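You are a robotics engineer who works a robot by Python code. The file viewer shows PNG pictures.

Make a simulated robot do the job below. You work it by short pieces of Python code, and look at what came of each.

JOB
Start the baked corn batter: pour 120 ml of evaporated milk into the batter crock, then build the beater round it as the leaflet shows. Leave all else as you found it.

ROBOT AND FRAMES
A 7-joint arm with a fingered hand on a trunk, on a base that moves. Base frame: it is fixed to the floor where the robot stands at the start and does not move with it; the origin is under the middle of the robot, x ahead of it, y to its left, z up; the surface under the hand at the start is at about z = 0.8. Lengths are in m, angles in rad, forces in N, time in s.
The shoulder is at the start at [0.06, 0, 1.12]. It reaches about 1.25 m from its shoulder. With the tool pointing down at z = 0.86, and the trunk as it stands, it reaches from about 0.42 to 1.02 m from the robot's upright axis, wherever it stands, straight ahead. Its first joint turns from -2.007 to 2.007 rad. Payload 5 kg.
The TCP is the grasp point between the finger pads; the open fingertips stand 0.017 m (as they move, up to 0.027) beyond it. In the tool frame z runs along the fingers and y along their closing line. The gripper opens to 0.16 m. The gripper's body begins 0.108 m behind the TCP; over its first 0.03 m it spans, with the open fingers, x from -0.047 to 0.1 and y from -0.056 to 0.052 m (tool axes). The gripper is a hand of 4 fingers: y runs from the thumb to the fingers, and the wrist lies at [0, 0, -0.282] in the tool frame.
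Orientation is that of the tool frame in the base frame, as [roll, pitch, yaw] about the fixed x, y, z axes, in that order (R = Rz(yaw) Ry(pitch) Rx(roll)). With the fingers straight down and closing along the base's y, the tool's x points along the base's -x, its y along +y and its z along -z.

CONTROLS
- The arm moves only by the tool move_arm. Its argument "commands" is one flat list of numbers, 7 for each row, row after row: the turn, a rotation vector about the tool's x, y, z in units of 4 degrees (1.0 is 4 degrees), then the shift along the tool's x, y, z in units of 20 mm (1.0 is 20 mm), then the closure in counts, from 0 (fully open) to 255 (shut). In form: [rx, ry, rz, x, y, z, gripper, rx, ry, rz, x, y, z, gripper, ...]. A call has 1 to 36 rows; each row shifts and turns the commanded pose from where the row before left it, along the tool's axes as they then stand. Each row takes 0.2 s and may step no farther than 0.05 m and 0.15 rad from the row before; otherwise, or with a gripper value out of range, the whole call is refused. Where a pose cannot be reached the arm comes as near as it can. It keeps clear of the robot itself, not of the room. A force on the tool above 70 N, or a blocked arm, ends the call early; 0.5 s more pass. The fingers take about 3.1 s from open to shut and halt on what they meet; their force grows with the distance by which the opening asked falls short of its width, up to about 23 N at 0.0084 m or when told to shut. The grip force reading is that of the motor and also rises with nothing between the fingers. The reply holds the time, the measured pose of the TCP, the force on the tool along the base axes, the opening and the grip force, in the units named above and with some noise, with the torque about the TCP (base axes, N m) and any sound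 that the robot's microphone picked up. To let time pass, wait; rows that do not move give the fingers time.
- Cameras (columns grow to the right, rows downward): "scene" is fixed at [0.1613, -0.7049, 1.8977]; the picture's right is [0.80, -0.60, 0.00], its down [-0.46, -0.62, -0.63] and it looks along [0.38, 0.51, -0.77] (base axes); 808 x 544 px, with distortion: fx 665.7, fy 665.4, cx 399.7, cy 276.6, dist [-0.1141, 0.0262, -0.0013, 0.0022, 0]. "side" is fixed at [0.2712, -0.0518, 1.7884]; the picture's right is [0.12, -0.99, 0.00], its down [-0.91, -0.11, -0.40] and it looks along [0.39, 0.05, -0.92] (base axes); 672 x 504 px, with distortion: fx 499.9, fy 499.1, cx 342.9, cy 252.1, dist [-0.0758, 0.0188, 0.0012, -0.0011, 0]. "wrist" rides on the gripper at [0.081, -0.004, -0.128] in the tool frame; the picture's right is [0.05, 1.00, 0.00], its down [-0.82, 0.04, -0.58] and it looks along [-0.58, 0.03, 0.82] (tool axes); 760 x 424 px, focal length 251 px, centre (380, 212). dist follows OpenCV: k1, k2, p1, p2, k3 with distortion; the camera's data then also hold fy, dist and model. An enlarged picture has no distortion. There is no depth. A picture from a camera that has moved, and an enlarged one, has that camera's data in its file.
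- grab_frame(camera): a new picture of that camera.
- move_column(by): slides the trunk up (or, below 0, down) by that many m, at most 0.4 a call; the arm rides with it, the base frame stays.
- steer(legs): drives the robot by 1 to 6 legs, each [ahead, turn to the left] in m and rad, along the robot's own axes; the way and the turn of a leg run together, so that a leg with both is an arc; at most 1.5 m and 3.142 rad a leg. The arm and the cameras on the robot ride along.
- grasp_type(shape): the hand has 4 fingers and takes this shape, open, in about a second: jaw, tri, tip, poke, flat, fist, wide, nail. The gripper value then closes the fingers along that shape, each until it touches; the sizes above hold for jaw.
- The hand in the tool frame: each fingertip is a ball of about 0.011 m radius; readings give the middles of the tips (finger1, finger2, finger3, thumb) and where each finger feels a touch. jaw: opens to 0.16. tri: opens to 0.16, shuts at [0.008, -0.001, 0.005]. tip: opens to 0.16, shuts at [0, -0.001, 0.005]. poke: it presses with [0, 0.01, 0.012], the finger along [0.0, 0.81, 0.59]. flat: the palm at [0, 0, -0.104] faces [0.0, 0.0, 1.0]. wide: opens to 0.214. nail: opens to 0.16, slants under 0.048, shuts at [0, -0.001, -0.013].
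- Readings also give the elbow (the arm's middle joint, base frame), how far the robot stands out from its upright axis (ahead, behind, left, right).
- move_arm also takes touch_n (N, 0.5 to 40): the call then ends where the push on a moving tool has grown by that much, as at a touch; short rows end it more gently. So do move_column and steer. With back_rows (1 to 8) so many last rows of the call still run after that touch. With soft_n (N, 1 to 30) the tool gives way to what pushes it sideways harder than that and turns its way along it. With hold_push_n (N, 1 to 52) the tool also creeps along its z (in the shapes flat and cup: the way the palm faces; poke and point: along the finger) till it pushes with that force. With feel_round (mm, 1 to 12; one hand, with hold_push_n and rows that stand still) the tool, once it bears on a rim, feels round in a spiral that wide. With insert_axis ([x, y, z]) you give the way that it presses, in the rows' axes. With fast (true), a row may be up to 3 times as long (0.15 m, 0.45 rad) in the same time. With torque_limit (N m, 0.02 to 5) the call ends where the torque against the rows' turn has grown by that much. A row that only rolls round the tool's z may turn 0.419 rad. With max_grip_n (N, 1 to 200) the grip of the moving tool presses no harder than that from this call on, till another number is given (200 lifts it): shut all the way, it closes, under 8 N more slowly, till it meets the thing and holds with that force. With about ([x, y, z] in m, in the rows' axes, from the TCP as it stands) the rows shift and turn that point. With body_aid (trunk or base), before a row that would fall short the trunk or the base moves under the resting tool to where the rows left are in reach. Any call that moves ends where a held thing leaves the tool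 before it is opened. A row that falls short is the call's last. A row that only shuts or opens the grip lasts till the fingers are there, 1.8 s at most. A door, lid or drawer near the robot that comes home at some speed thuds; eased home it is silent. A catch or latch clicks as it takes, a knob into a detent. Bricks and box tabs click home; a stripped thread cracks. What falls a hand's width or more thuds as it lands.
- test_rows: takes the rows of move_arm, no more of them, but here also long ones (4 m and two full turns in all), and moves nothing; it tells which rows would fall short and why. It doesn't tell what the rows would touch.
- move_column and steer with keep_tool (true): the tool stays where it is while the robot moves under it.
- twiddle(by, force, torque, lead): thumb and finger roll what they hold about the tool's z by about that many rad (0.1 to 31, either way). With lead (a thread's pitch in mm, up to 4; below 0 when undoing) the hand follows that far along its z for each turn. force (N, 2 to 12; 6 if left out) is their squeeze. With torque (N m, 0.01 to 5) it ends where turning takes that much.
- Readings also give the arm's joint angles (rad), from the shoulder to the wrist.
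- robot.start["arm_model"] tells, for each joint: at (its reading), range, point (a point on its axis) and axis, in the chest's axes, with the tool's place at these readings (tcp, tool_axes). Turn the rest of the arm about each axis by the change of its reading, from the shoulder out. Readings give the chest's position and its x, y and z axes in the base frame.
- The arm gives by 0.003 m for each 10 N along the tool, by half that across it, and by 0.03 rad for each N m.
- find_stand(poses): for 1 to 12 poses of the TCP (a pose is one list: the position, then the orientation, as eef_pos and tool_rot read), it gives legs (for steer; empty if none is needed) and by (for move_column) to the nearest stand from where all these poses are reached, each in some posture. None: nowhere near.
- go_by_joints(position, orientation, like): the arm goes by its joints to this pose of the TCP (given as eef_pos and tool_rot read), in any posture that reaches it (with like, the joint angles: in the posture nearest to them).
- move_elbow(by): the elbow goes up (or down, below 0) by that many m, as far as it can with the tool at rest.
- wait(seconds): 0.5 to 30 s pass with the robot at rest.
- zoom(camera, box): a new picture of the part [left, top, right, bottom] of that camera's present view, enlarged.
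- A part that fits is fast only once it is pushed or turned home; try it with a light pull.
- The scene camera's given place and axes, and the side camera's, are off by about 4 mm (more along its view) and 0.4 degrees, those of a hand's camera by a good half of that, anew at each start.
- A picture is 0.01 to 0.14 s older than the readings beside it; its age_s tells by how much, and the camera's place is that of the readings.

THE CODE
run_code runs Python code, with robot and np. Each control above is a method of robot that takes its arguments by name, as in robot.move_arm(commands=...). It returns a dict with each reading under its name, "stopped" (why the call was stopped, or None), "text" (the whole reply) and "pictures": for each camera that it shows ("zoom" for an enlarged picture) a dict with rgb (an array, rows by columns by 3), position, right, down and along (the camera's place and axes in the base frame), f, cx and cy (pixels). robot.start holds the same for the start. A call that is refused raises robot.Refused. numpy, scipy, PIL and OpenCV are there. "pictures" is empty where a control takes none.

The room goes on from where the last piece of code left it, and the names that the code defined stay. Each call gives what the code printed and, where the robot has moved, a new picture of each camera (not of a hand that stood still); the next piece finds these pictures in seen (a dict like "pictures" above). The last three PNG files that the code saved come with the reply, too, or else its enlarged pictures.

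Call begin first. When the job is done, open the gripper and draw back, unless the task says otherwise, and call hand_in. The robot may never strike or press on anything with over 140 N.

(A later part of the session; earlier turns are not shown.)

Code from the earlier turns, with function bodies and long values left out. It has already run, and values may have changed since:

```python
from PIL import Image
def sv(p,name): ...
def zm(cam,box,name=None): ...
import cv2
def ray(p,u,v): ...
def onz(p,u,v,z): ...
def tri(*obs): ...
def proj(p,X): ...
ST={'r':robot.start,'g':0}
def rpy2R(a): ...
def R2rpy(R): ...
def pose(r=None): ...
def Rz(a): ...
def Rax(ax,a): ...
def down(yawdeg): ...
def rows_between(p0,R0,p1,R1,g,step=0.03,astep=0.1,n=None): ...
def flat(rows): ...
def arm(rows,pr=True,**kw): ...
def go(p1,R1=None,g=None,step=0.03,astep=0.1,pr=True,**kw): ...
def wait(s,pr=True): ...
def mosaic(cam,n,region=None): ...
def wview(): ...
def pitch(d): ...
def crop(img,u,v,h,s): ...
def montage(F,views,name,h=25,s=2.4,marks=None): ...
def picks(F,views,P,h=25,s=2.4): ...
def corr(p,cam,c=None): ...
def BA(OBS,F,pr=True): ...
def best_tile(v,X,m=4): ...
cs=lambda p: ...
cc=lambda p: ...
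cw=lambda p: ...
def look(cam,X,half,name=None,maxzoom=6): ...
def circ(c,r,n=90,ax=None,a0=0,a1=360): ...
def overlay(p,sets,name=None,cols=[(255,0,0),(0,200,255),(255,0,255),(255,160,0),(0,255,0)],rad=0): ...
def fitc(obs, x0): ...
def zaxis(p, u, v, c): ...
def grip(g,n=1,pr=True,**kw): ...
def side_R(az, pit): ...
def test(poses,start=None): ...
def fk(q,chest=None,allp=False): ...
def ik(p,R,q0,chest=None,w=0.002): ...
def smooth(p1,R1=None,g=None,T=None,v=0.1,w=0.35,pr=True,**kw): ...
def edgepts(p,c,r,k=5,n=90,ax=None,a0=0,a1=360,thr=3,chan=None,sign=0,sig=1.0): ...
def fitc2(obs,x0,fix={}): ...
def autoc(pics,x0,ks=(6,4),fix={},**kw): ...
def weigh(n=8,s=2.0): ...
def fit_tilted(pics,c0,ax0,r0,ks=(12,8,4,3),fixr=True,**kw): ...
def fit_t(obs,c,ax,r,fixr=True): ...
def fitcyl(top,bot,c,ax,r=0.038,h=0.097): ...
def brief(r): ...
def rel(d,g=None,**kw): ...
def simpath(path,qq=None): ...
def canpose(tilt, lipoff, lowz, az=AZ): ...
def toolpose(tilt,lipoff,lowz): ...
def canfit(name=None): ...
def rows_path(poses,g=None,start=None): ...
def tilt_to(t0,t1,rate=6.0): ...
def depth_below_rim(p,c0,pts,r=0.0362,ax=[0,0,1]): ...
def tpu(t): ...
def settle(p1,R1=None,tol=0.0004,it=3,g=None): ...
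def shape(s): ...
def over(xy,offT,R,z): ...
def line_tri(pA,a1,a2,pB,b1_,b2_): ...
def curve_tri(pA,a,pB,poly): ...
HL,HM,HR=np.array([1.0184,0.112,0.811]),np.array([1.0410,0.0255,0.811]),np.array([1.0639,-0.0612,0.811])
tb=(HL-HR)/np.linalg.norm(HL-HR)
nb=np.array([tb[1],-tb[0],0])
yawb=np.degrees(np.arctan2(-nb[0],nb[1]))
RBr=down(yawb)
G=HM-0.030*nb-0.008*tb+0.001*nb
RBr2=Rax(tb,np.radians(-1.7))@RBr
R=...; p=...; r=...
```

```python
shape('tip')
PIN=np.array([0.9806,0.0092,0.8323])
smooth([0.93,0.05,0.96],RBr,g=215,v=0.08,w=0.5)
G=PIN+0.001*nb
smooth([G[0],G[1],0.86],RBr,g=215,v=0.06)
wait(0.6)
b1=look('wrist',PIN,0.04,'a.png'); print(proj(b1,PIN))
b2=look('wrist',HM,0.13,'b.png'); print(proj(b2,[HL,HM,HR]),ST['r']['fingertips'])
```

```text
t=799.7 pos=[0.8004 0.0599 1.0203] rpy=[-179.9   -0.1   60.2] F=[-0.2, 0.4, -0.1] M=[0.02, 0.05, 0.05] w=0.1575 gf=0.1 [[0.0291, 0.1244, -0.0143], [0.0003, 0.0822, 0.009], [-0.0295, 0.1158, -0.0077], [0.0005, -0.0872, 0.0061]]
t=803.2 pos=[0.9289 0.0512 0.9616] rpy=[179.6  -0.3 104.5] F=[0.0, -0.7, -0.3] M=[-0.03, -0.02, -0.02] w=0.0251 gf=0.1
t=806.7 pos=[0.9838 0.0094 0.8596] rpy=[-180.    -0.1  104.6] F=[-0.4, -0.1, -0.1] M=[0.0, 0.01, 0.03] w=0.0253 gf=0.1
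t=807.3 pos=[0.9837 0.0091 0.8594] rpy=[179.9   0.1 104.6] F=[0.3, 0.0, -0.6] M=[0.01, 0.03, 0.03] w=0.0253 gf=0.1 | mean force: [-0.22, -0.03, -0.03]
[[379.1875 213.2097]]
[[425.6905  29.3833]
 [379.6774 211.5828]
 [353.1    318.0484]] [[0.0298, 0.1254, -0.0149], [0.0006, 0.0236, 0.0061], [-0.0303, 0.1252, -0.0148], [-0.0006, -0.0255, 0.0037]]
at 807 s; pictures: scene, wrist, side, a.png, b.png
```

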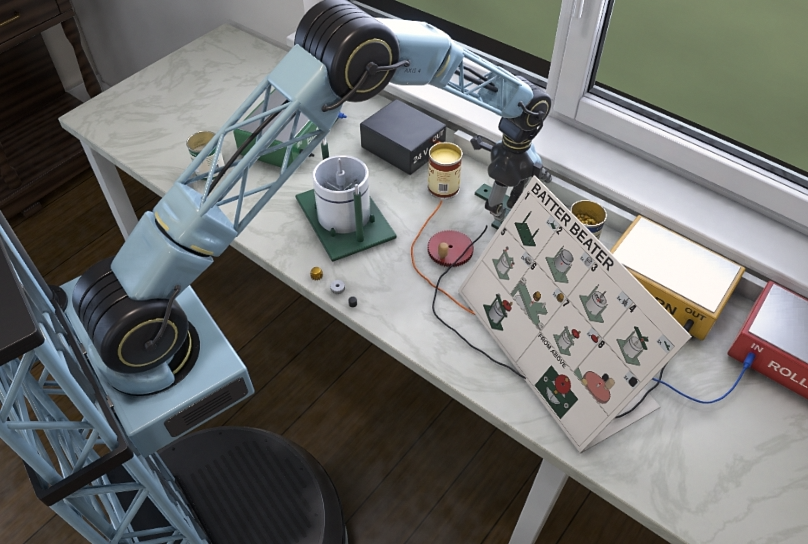

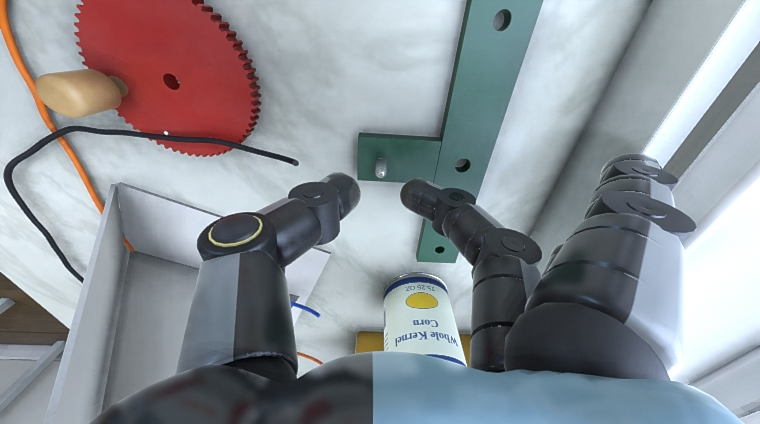

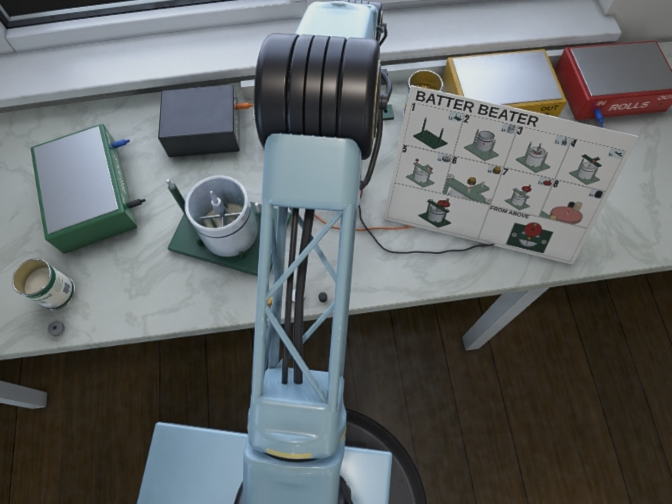

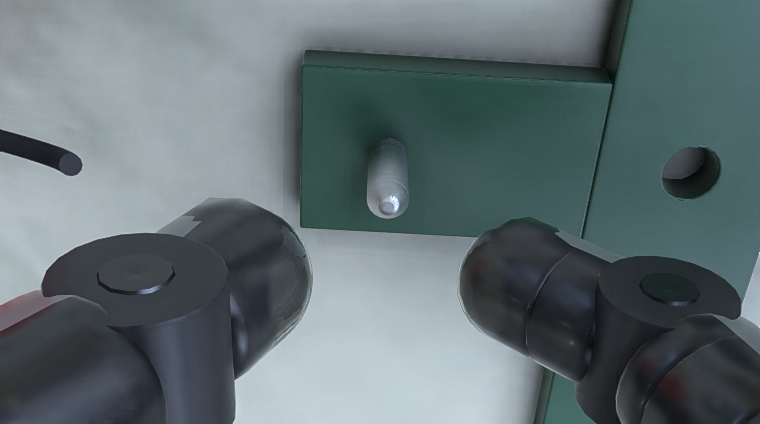

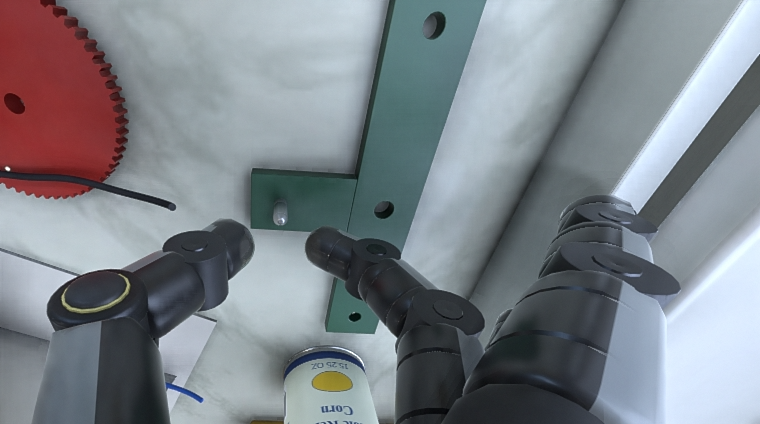

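```python
PIN=onz(b1,389,204,0.8323); print(PIN,'dia',np.linalg.norm(onz(b1,367,195,0.827)-onz(b1,409,195,0.827)),'hole',np.linalg.norm(onz(b1,662,173,0.8105)-onz(b1,720,173,0.8105)),onz(b1,691,173,0.8105),'foot',zaxis(b1,388,152,PIN))
G=PIN+0.001*nb
go([G[0],G[1],0.838],RBr,g=225,step=0.005); wait(0.5)
go([G[0],G[1],0.822],RBr,step=0.0015,touch_n=2.5); wait(0.5)
p,R=pose(); print('pin in tool',R.T@(PIN-p))
b1=look('wrist',PIN,0.04,'a.png')
```

```text
[0.9818 0.0116 0.8323] dia 0.00809134873368778 hole 0.012126585082404343 [1.0432 0.0271 0.8105] foot (np.float64(0.8083), 0.0001)
t=808.8 pos=[0.9822 0.0112 0.8371] rpy=[-179.7    0.3  105.1] F=[0.4, 0.1, -0.1] M=[0.01, 0.01, -0.01] w=0.0180 gf=0.1
t=809.3 pos=[0.982  0.0113 0.8371] rpy=[-179.7    0.3  105.1] F=[0.1, -0.6, -0.5] M=[0.0, 0.0, 0.01] w=0.0184 gf=0.1 | mean force: [0.3, 0.24, -0.35]
t=811.6 pos=[0.9836 0.0123 0.8284] rpy=[179.9  -0.1 104.6] F=[-0.4, 0.6, 0.0] M=[-0.01, -0.02, 0.02] w=0.0200 gf=0.1 STOP:stopped in row 9: the force on the tool changed by as much as was asked; the commanded pose now lies on the ro | touch: [None, [-0.0007, 0.0178, 0.0177], None, None]
t=812.1 pos=[0.9836 0.0124 0.8284] rpy=[180.   -0.1 104.6] F=[-0.1, -0.2, -0.2] M=[-0.02, -0.02, 0.02] w=0.0201 gf=0.0 | mean force: [0.28, -0.35, 0.24] | touch: [None, [-0.0011, 0.0177, 0.0182], None, None]
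pin in tool [-0.0003 -0.002  -0.0039]
at 812 s; pictures: scene, wrist, side, a.png
```

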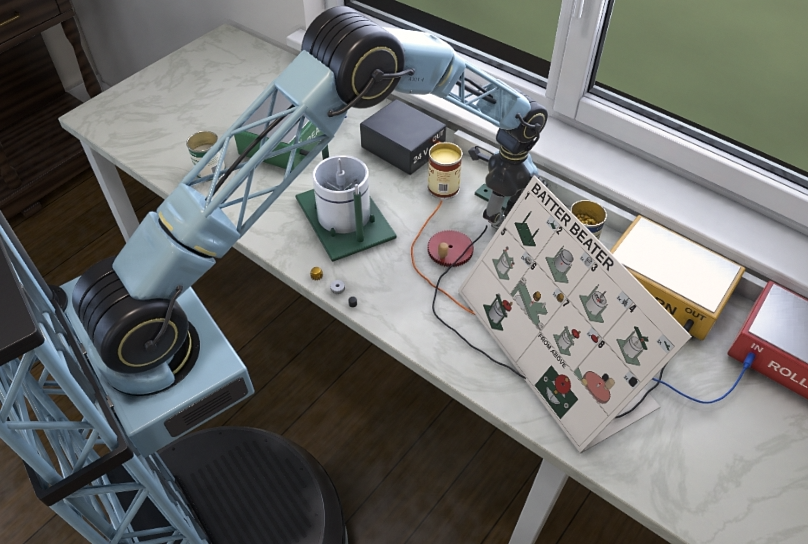

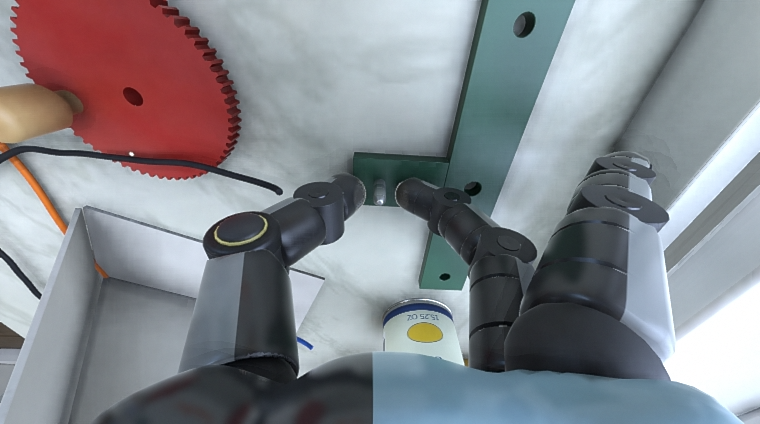

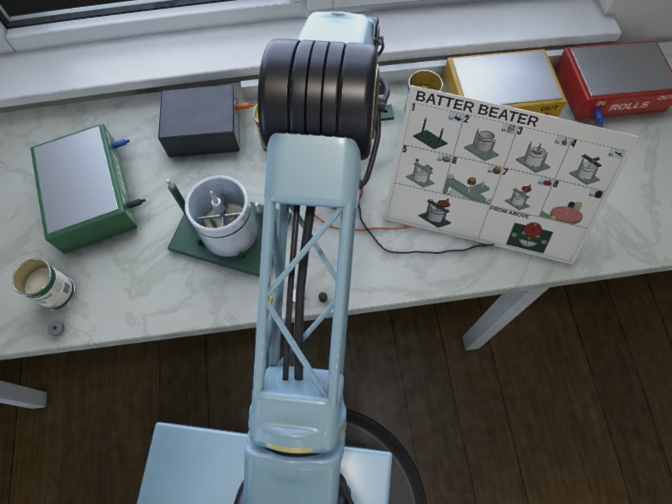

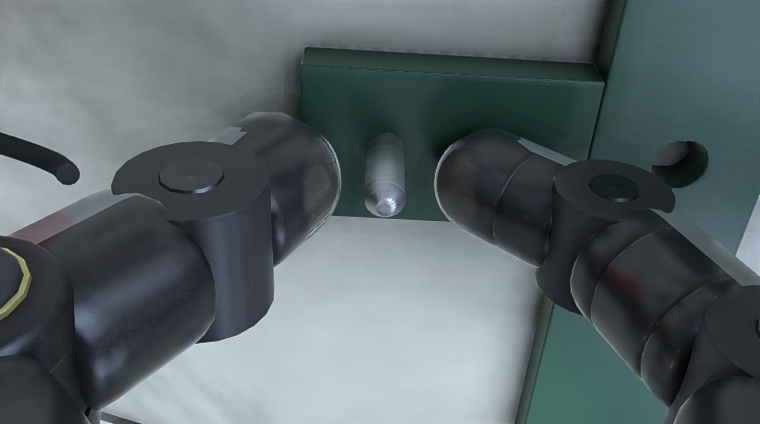

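```python
RP=Rax(tb,np.radians(-10))@RBr
c_t=np.array([0,-0.001,0.005])
def tcp_for(c,R): return np.array(c)-R@c_t
go(tcp_for([PIN[0],PIN[1],0.832],RP),RP,g=228,astep=0.04); wait(0.5)
go(tcp_for([PIN[0],PIN[1],0.818],RP),RP,step=0.0015,touch_n=2.5); wait(0.5)
p,R=pose(); print('pin axis in tool',R.T@([PIN[0],PIN[1],p[2]-0.005]-p),ST['r']['fingertips'])
```

```text
t=813.6 pos=[0.9818 0.0107 0.8374] rpy=[170.1   0.1 104.7] F=[0.3, 0.0, -0.5] M=[0.02, -0.03, -0.01] w=0.0175 gf=0.1
t=814.1 pos=[0.9816 0.0105 0.8379] rpy=[169.8   0.1 104.5] F=[0.1, -0.1, 0.3] M=[0.0, 0.02, 0.0] w=0.0175 gf=0.0 | mean force: [-0.08, 0.33, -0.15]
t=816.1 pos=[0.9812 0.0111 0.8288] rpy=[169.9   0.1 104.9] F=[-0.4, 0.4, 1.3] M=[-0.01, 0.05, 0.0] w=0.0179 gf=0.0 STOP:stopped in row 8: the force on the tool changed by as much as was asked; the commanded pose now lies on the ro | touch: [None, None, None, [-0.0005, -0.0206, 0.0161]]
t=816.6 pos=[0.9812 0.0111 0.8292] rpy=[169.9   0.1 104.9] F=[-0.2, 0.4, 1.9] M=[0.03, 0.04, -0.02] w=0.0165 gf=0.0 | mean force: [0.26, 0.12, 1.56] | touch: [None, None, None, [0.0004, -0.0216, 0.0166]]
pin axis in tool [ 0.0003 -0.0002  0.005 ] [[0.0304, 0.1238, -0.0138], [-0.0004, 0.0189, 0.0062], [-0.0303, 0.1252, -0.0148], [0.0002, -0.0219, 0.0039]]
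at 817 s; pictures: scene, wrist, side
```

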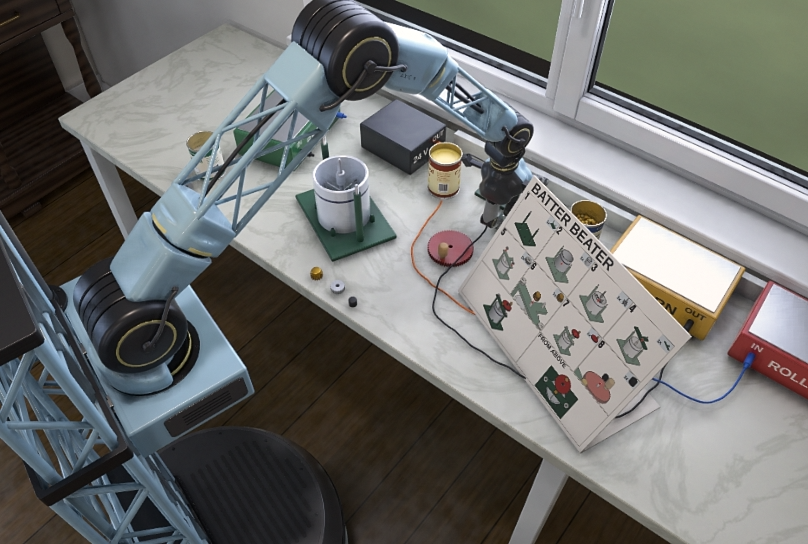

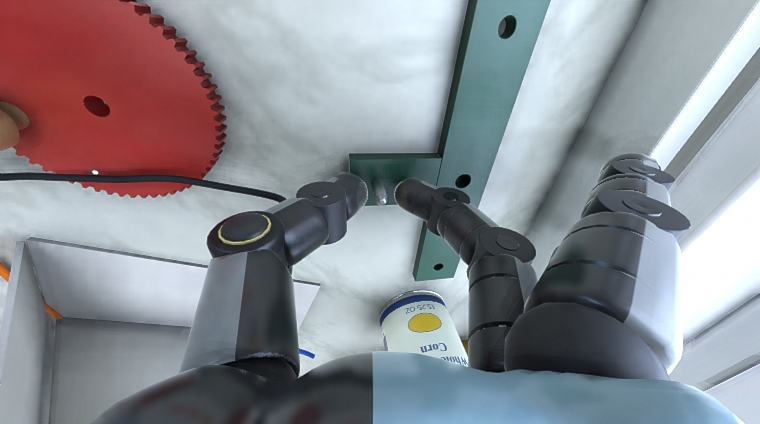

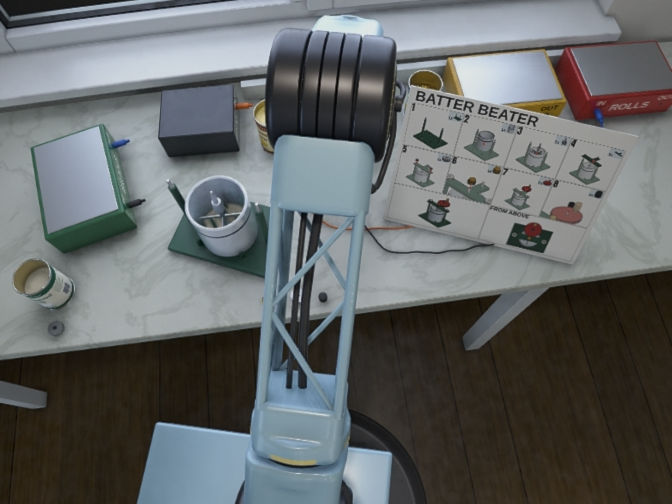

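```python
r=arm([[0,0,0,0,0,0,237],[0,0,0,0,0,0.05,237],[0,0,0,0,0,0,237]],max_grip_n=200)
r=arm([[0,0,0,0,0,0,255]]*3); print(r['fingertips'])
p0_,R0_=pose()
def up(d,n=2):
    p,R=pose(); v=R.T@[0,0,d]/0.02/n
    return arm([[0,0,0,*v,ST['g']]]*n+[[0,0,0,0,0,0,ST['g']]]*3)
for i in range(3): r=up(0.004)
print(r['fingertips'])
b1=look('wrist',HM,0.13,'a.png'); b2=look('scene',HL,0.05,'b.png')
```

```text
t=818.1 pos=[0.9819 0.0107 0.8286] rpy=[170.1   0.1 104.8] F=[-0.9, -0.8, 1.8] M=[-0.01, 0.05, -0.03] w=0.0139 gf=6.4 | touch: [None, [-0.0003, 0.0042, 0.003], None, [-0.0055, -0.019, 0.0181]]
t=819.1 pos=[0.9817 0.0107 0.8286] rpy=[170.5   0.2 104.7] F=[-1.3, 0.1, 1.5] M=[-0.06, 0.3, -0.04] w=0.0134 gf=23.1 | mean force: [-1.39, -0.53, 1.56] | touch: [None, [0.0003, 0.0043, 0.003], None, [-0.0028, -0.0201, 0.0178]]
[[0.0298, 0.0951, 0.0039], [-0.0005, 0.0106, 0.0038], [-0.03, 0.0949, 0.0037], [-0.0003, -0.0185, 0.0026]]
t=820.2 pos=[0.9809 0.0107 0.8317] rpy=[170.2   0.1 105. ] F=[-0.1, -0.6, -2.8] M=[-0.06, 0.21, 0.03] w=0.0119 gf=23.1 | mean force: [-0.2, 0.05, -3.21] | touch: [None, [-0.0003, 0.0032, 0.0035], None, [-0.0012, -0.0193, 0.0181]]
t=821.3 pos=[0.9807 0.0108 0.8347] rpy=[170.2   0.1 105. ] F=[-0.4, 0.2, -2.9] M=[-0.01, 0.15, -0.02] w=0.0119 gf=23.1 | mean force: [-0.3, 0.05, -3.07] | touch: [None, [-0.0007, 0.0032, 0.0032], None, [-0.0005, -0.0196, 0.0176]]
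t=822.4 pos=[0.9809 0.011  0.8411] rpy=[170.2   0.1 105. ] F=[-0.2, -0.9, -3.4] M=[-0.05, 0.15, -0.01] w=0.0111 gf=23.0 | mean force: [-0.18, -0.38, -3.04] | touch: [None, [-0.0012, 0.0025, 0.003], None, [-0.0007, -0.0194, 0.0186]]
[[0.0298, 0.0951, 0.0039], [0.0002, 0.0113, 0.0039], [-0.03, 0.0951, 0.0052], [-0.0001, -0.0175, 0.0039]]
at 822 s; pictures: scene, wrist, side, a.png, b.png
```

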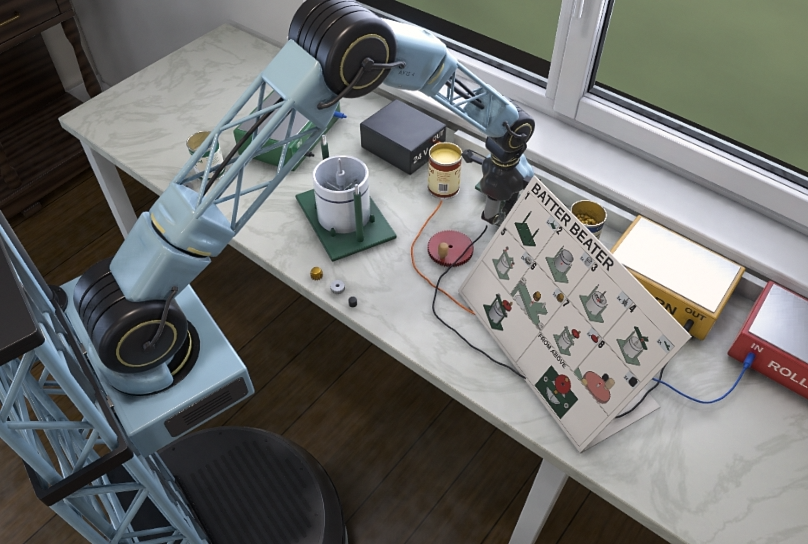

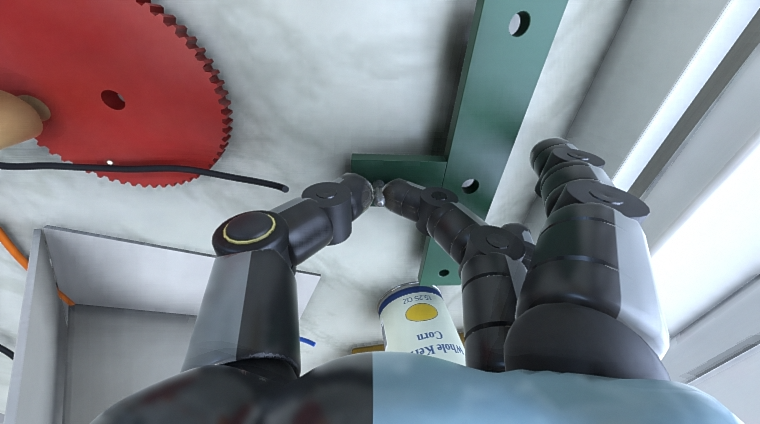

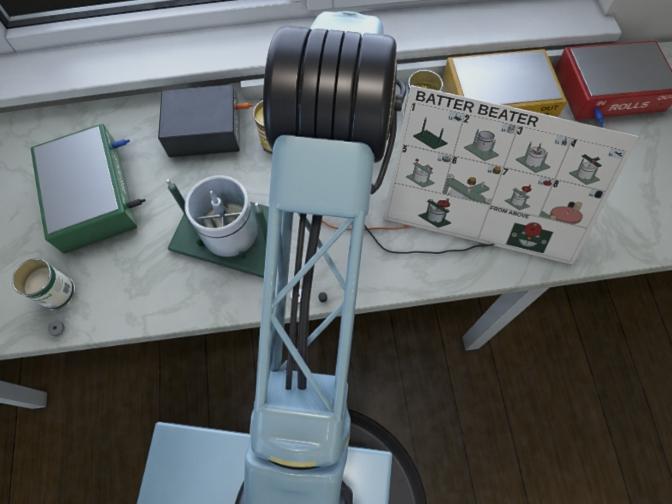

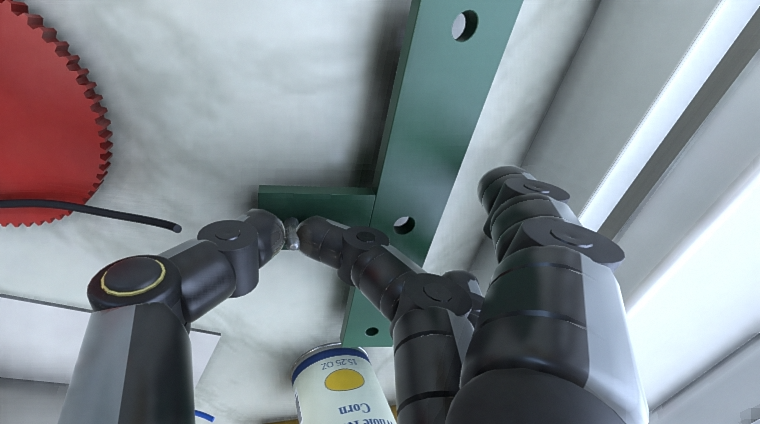

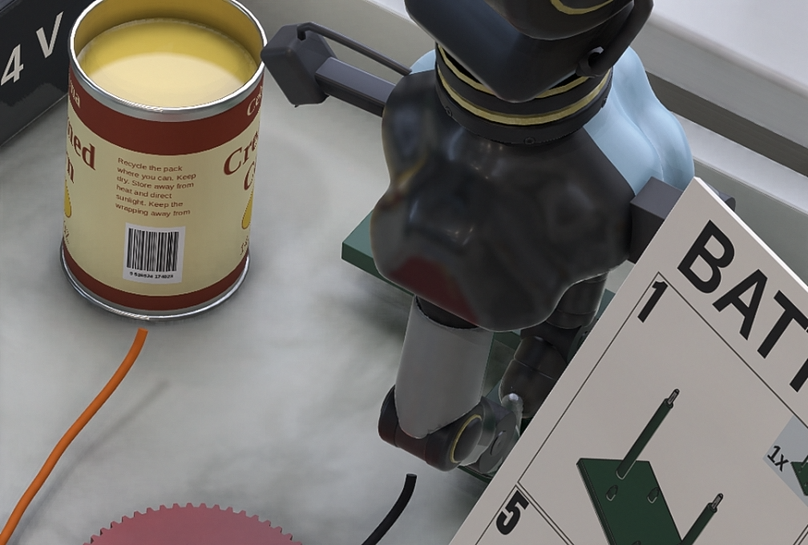

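```python
def bshots(tag=None):
    p,R=pose()
    return [zm('wrist',b) for b in ([455,0,582,71],[400,150,527,221],[380,235,507,306],[330,135,457,206])]
A_=bshots(); wait(8); B_=bshots(); print(ST['r']['fingertips'])
im=np.vstack([np.hstack([cv2.resize(x['rgb'],(380,212),interpolation=cv2.INTER_AREA) for x in S[:4]]) for S in (A_,B_)])
Image.fromarray(im).save('a.png')
def shift(a,b,box):
    l,t,r,bt=box; g=lambda x:cv2.cvtColor(x['rgb'],cv2.COLOR_RGB2GRAY).astype(np.float32)
    m=cv2.matchTemplate(g(b),g(a)[t:bt,l:r],cv2.TM_CCOEFF_NORMED); y,x=np.unravel_index(m.argmax(),m.shape); return x-l,y-t,round(float(m.max()),2)
print(shift(A_[0],B_[0],(300,50,470,240)),shift(A_[1],B_[1],(360,170,470,270)),shift(A_[2],B_[2],(330,190,440,270)))
```

```text
t=830.4 pos=[0.9809 0.011  0.8412] rpy=[170.2   0.1 104.9] F=[-0.2, 0.0, -2.5] M=[0.0, 0.1, 0.02] w=0.0064 gf=22.8 | mean force: [-0.03, 0.02, -2.45] | touch: [None, [-0.0009, 0.006, 0.0035], None, [-0.0008, -0.0057, 0.0085]]
[[0.0298, 0.0951, 0.0039], [-0.0006, 0.0124, 0.0069], [-0.03, 0.0951, 0.0052], [-0.0002, -0.012, 0.0019]]
(np.int64(-174), np.int64(19), 0.67) (np.int64(-97), np.int64(-80), 0.61) (np.int64(-51), np.int64(-76), 0.88)
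at 830 s; pictures: scene, wrist, side, a.png
```

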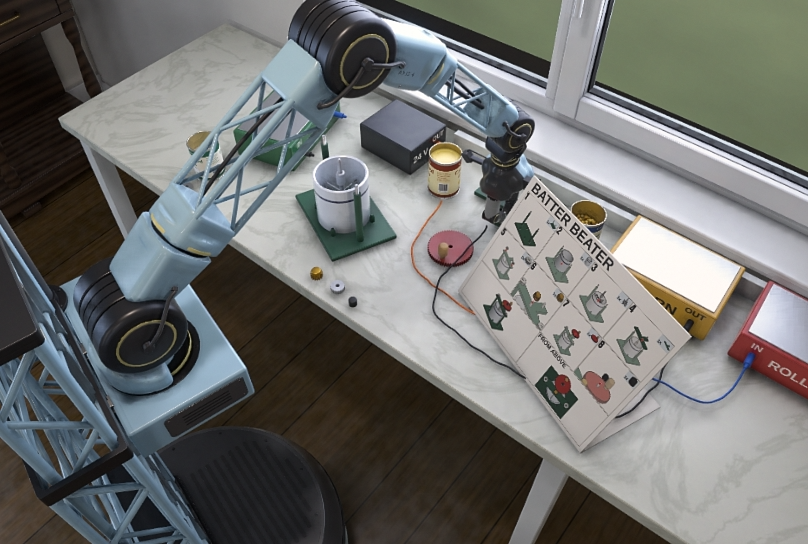

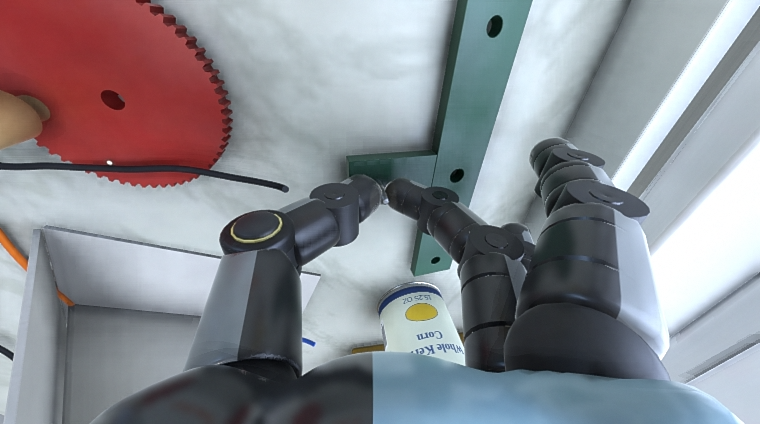

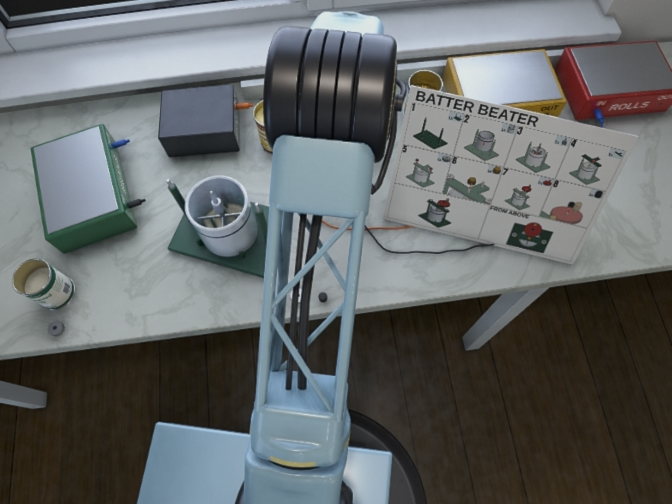

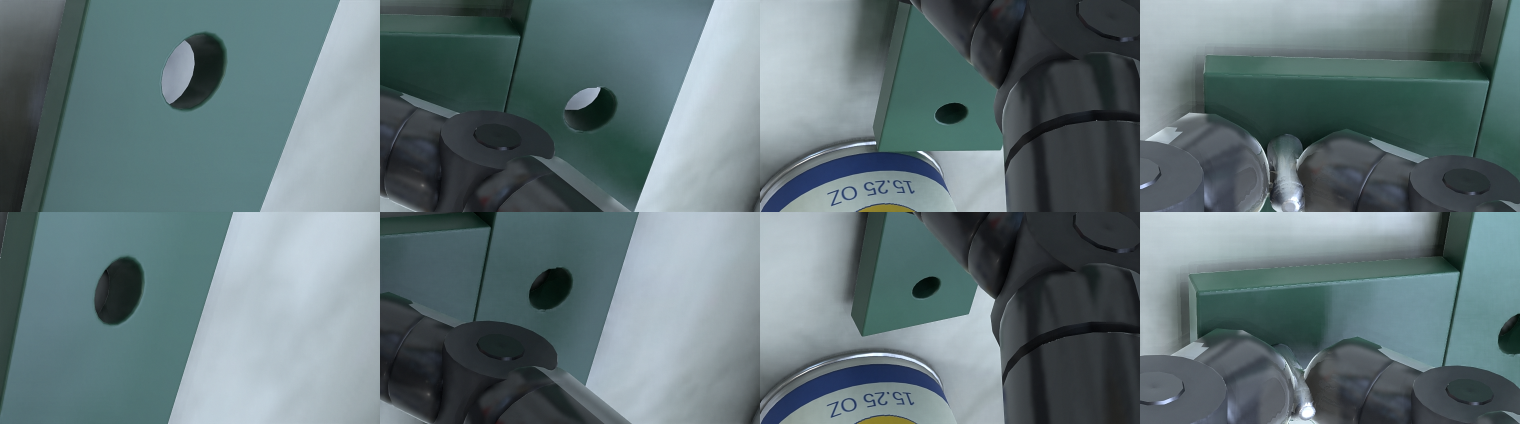

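```python
def about(c,Rd,**kw):
    p,R=pose(); c=np.array(c); return go(c+Rd@(p-c),Rd@R,**kw)
p,R=pose()
about(p+R@c_t,Rax(tb,np.radians(-10)),astep=0.03)
wait(1); print(ST['r']['fingertips'])
A_=bshots(); wait(4); B_=bshots(); print(ST['r']['fingertips']); wait(8); C_=bshots(); print(ST['r']['fingertips'])
im=np.vstack([np.hstack([cv2.resize(x['rgb'],(380,212),interpolation=cv2.INTER_AREA) for x in S[:4]]) for S in (A_,B_,C_)])
Image.fromarray(im).save('a.png')
```

```text
t=832.1 pos=[0.9804 0.0111 0.8412] rpy=[160.    0.2 104.9] F=[-0.4, 0.4, -2.4] M=[-0.04, 0.15, 0.0] w=0.0064 gf=23.0 | touch: [None, [-0.0012, 0.0056, 0.004], None, [-0.001, -0.0061, 0.0078]]
t=833.1 pos=[0.9803 0.0117 0.8405] rpy=[160.    0.2 104.9] F=[-0.5, -0.5, -2.4] M=[-0.08, 0.14, 0.02] w=0.0064 gf=23.0 | mean force: [0.42, 0.13, -3.15] | touch: [None, [-0.001, 0.0049, 0.0042], None, [-0.0006, -0.0055, 0.0077]]
[[0.0298, 0.0951, 0.0039], [-0.0006, 0.0124, 0.0069], [-0.03, 0.0951, 0.0052], [-0.0002, -0.012, 0.0019]]
t=837.1 pos=[0.9803 0.0117 0.8405] rpy=[160.    0.2 104.9] F=[-0.3, -0.7, -3.1] M=[-0.01, 0.19, 0.04] w=0.0065 gf=22.7 | mean force: [0.03, -0.02, -3.1] | touch: [None, [-0.0011, 0.0051, 0.0027], None, [-0.001, -0.0069, 0.0081]]
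[[0.0298, 0.0951, 0.0039], [0.0001, 0.0117, 0.0044], [-0.03, 0.0951, 0.0052], [0.0007, -0.0131, 0.0027]]
t=845.1 pos=[0.9798 0.0119 0.8407] rpy=[159.7   0.2 104.9] F=[-1.2, 0.4, 0.6] M=[-0.01, 0.03, 0.03] w=0.0000 gf=4.9 | mean force: [-0.36, 0.34, -0.26]
[[0.0291, 0.1185, -0.0087], [0.0, 0.005, 0.0046], [-0.0305, 0.1159, -0.008], [0.0, -0.0095, 0.0029]]
at 845 s; pictures: scene, wrist, side, a.png
```

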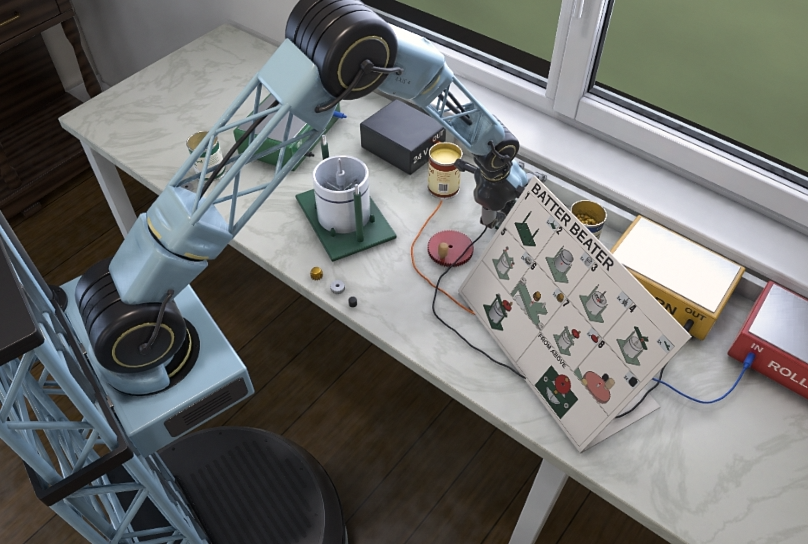

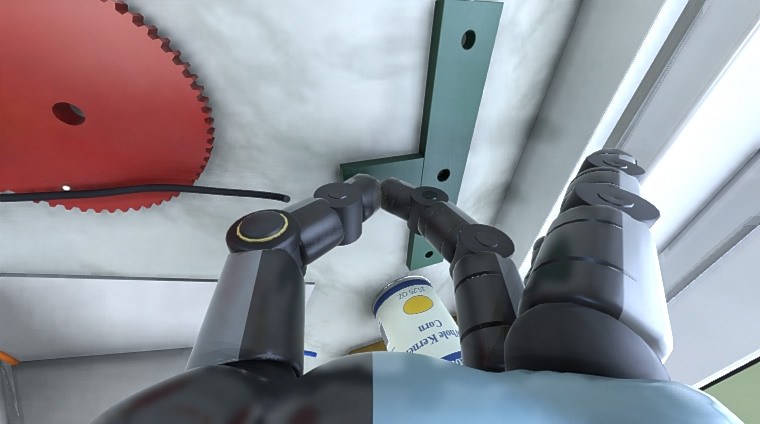

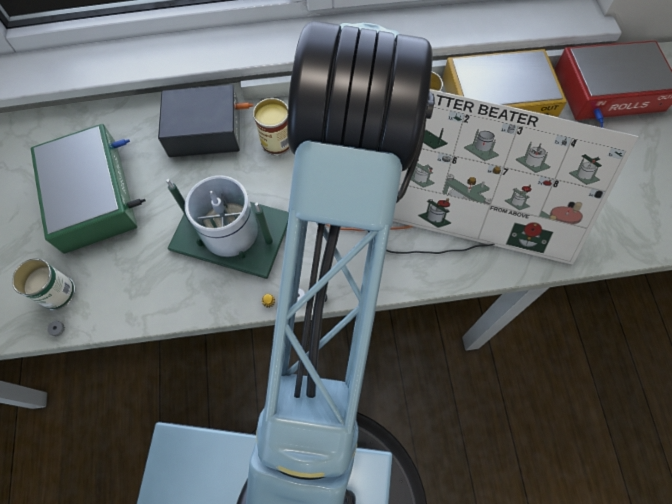

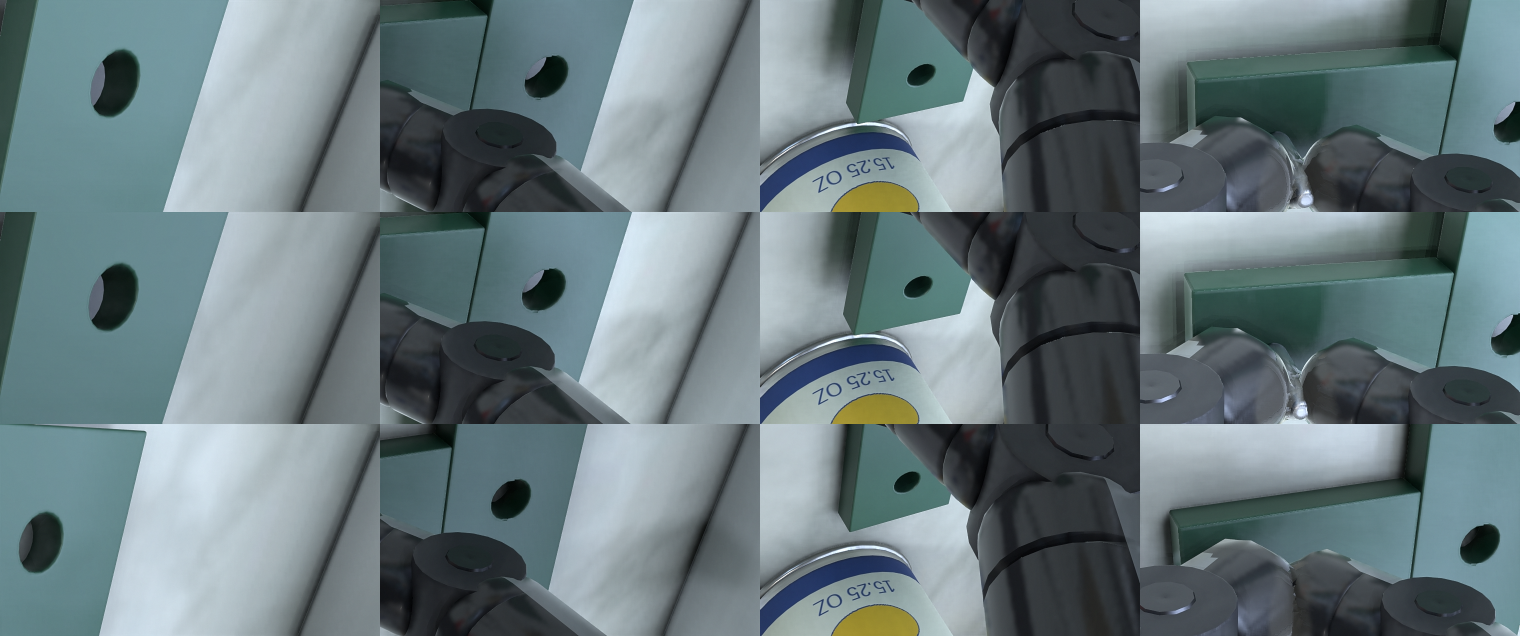

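```python
p,R=pose()
go(p+[0,0,0.02],R,g=225,step=0.01)
smooth([0.975,0.02,0.90],RBr,g=215,v=0.05,w=0.3)
shape('nail')
grip(215,2)
smooth([0.983,0.012,0.86],RBr,v=0.05)
wait(0.6)
b1=look('wrist',PIN,0.04,'a.png'); print(proj(b1,PIN))
b2=look('wrist',HM,0.13,'b.png'); print(proj(b2,[HL,HM,HR]),ST['r']['fingertips'],ST['r']['elbow'])
```

```text
t=846.2 pos=[0.9799 0.0119 0.8605] rpy=[159.7   0.2 104.9] F=[0.0, 0.5, -0.6] M=[-0.01, -0.01, 0.04] w=0.0182 gf=0.1
t=848.5 pos=[0.9756 0.018  0.9002] rpy=[-179.9    0.1  104.9] F=[-0.5, 0.0, 0.6] M=[0.01, -0.02, 0.01] w=0.0242 gf=0.1
t=849.4 pos=[0.9758 0.0181 0.8998] rpy=[-179.7    0.1  104.9] F=[-0.2, -0.4, -0.4] M=[-0.01, -0.01, 0.03] w=0.1498 gf=0.1 [[0.0301, 0.1254, -0.0146], [-0.0004, 0.0885, 0.0068], [-0.0302, 0.1223, -0.0138], [-0.0001, -0.0867, 0.0055]]
t=853.0 pos=[0.9759 0.0181 0.8998] rpy=[-179.7    0.1  104.9] F=[0.3, 0.0, -0.4] M=[0.02, 0.02, -0.01] w=0.0256 gf=0.1 | mean force: [0.08, 0.04, -0.05]
t=855.0 pos=[0.9837 0.0122 0.8585] rpy=[-179.7    0.1  104.9] F=[0.0, 0.2, -0.8] M=[0.03, 0.02, 0.02] w=0.0255 gf=0.0
t=855.6 pos=[0.9838 0.0122 0.8587] rpy=[-179.7    0.1  104.9] F=[-0.6, 0.6, -0.4] M=[-0.02, 0.0, 0.02] w=0.0255 gf=0.0 | mean force: [0.03, -0.09, 0.0]
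[[381.6992 212.2024]]
[[424.7469  33.0199]
 [379.9119 212.0033]
 [353.8728 317.1934]] [[0.0301, 0.1254, -0.0146], [-0.0002, 0.0229, -0.0114], [-0.0303, 0.1221, -0.0132], [-0.0002, -0.025, -0.0141]] [0.5968, 0.0094, 1.3957]
at 856 s; pictures: scene, wrist, side, a.png, b.png
```

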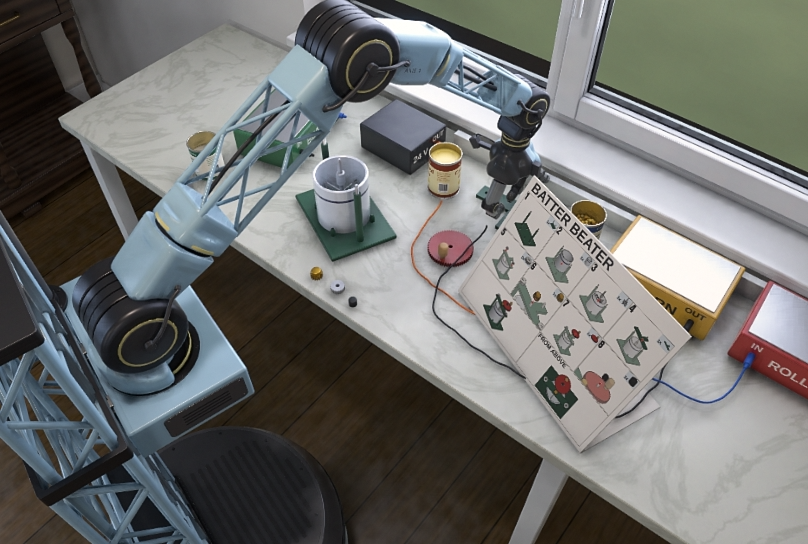

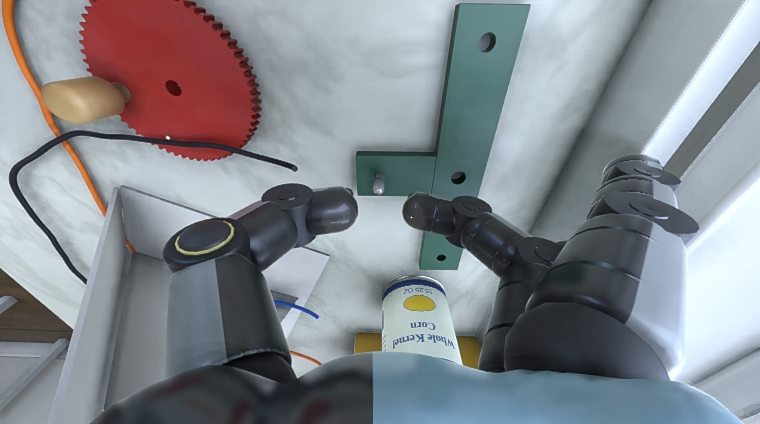

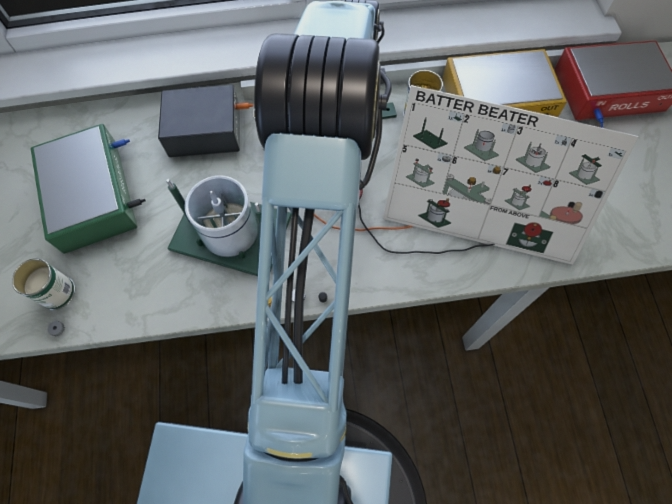

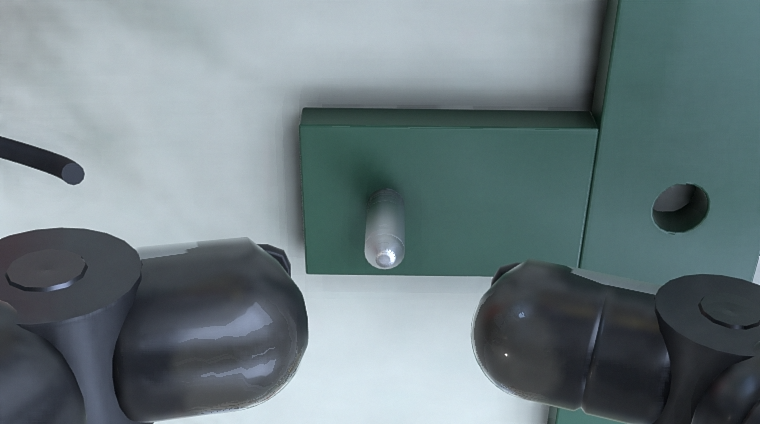

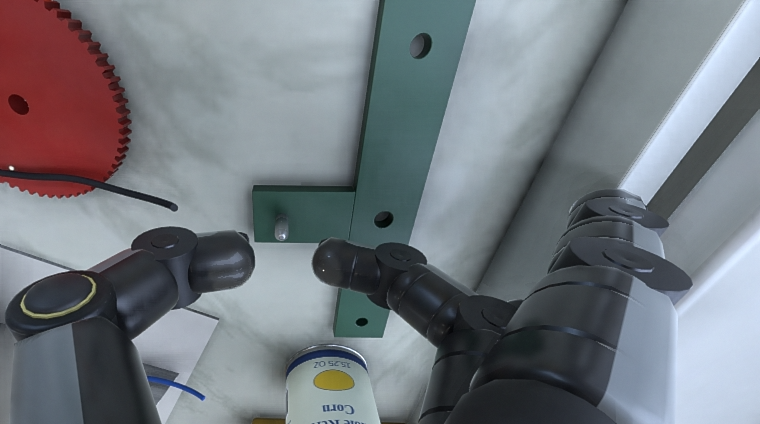

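```python
def bridge_from(b,uvL,uvM,uvR,z=0.8105):
    global HL,HM,HR,tb,nb,yawb
    HL,HM,HR=[onz(b,*uv,z) for uv in (uvL,uvM,uvR)]
    tb=(HL-HR)/np.linalg.norm(HL-HR); nb=np.array([tb[1],-tb[0],0]); yawb=np.degrees(np.arctan2(-nb[0],nb[1])); print(HL,HM,HR,np.linalg.norm(HL-HR),yawb)
bridge_from(b2,(421,46),(383,219),(362,322))
PIN=onz(b1,385,257,0.8323); print(PIN)
RBr=down(yawb)
G=PIN+0.001*nb
go([G[0],G[1],0.822],RBr,g=228,step=0.005,touch_n=3); wait(0.5)
go([G[0],G[1],0.805],RBr,step=0.0015,touch_n=2.5); wait(0.5)
p,R=pose(); print('pin in tool',R.T@(PIN-p))
b1=look('wrist',PIN,0.04,'a.png')
```

```text
[1.0196 0.1072 0.8105] [1.0453 0.0216 0.8105] [ 1.0725 -0.0644  0.8105] 0.17964564992536633 -72.87753261014417
[0.9854 0.0024 0.8323]
t=857.6 pos=[0.9855 0.0041 0.8243] rpy=[-179.9   -0.4  107. ] F=[0.6, -0.5, 0.0] M=[-0.04, -0.03, -0.04] w=0.0164 gf=0.1
t=858.1 pos=[0.9852 0.0042 0.8241] rpy=[-179.9   -0.4  107. ] F=[-0.6, 0.1, -0.7] M=[0.02, 0.02, 0.01] w=0.0164 gf=0.1 | mean force: [0.02, 0.52, -0.31]
t=860.9 pos=[0.9861 0.0033 0.8079] rpy=[179.7   0.  106.9] F=[-0.1, 0.3, 1.0] M=[-0.04, 0.01, 0.02] w=0.0167 gf=0.1 STOP:stopped in row 11: the force on the tool changed by as much as was asked; the commanded pose now lies on the r | touch: [None, None, None, [0.0002, -0.0194, -0.001]]
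t=861.4 pos=[0.9861 0.0033 0.808 ] rpy=[179.7   0.  106.9] F=[-0.4, 0.0, 1.4] M=[0.0, 0.02, -0.06] w=0.0167 gf=0.1 | mean force: [-0.43, -0.32, 0.85] | touch: [None, None, None, [0.0002, -0.0198, -0.0014]]
pin in tool [-0.0006 -0.0009 -0.0243]
at 861 s; pictures: scene, wrist, side, a.png
```

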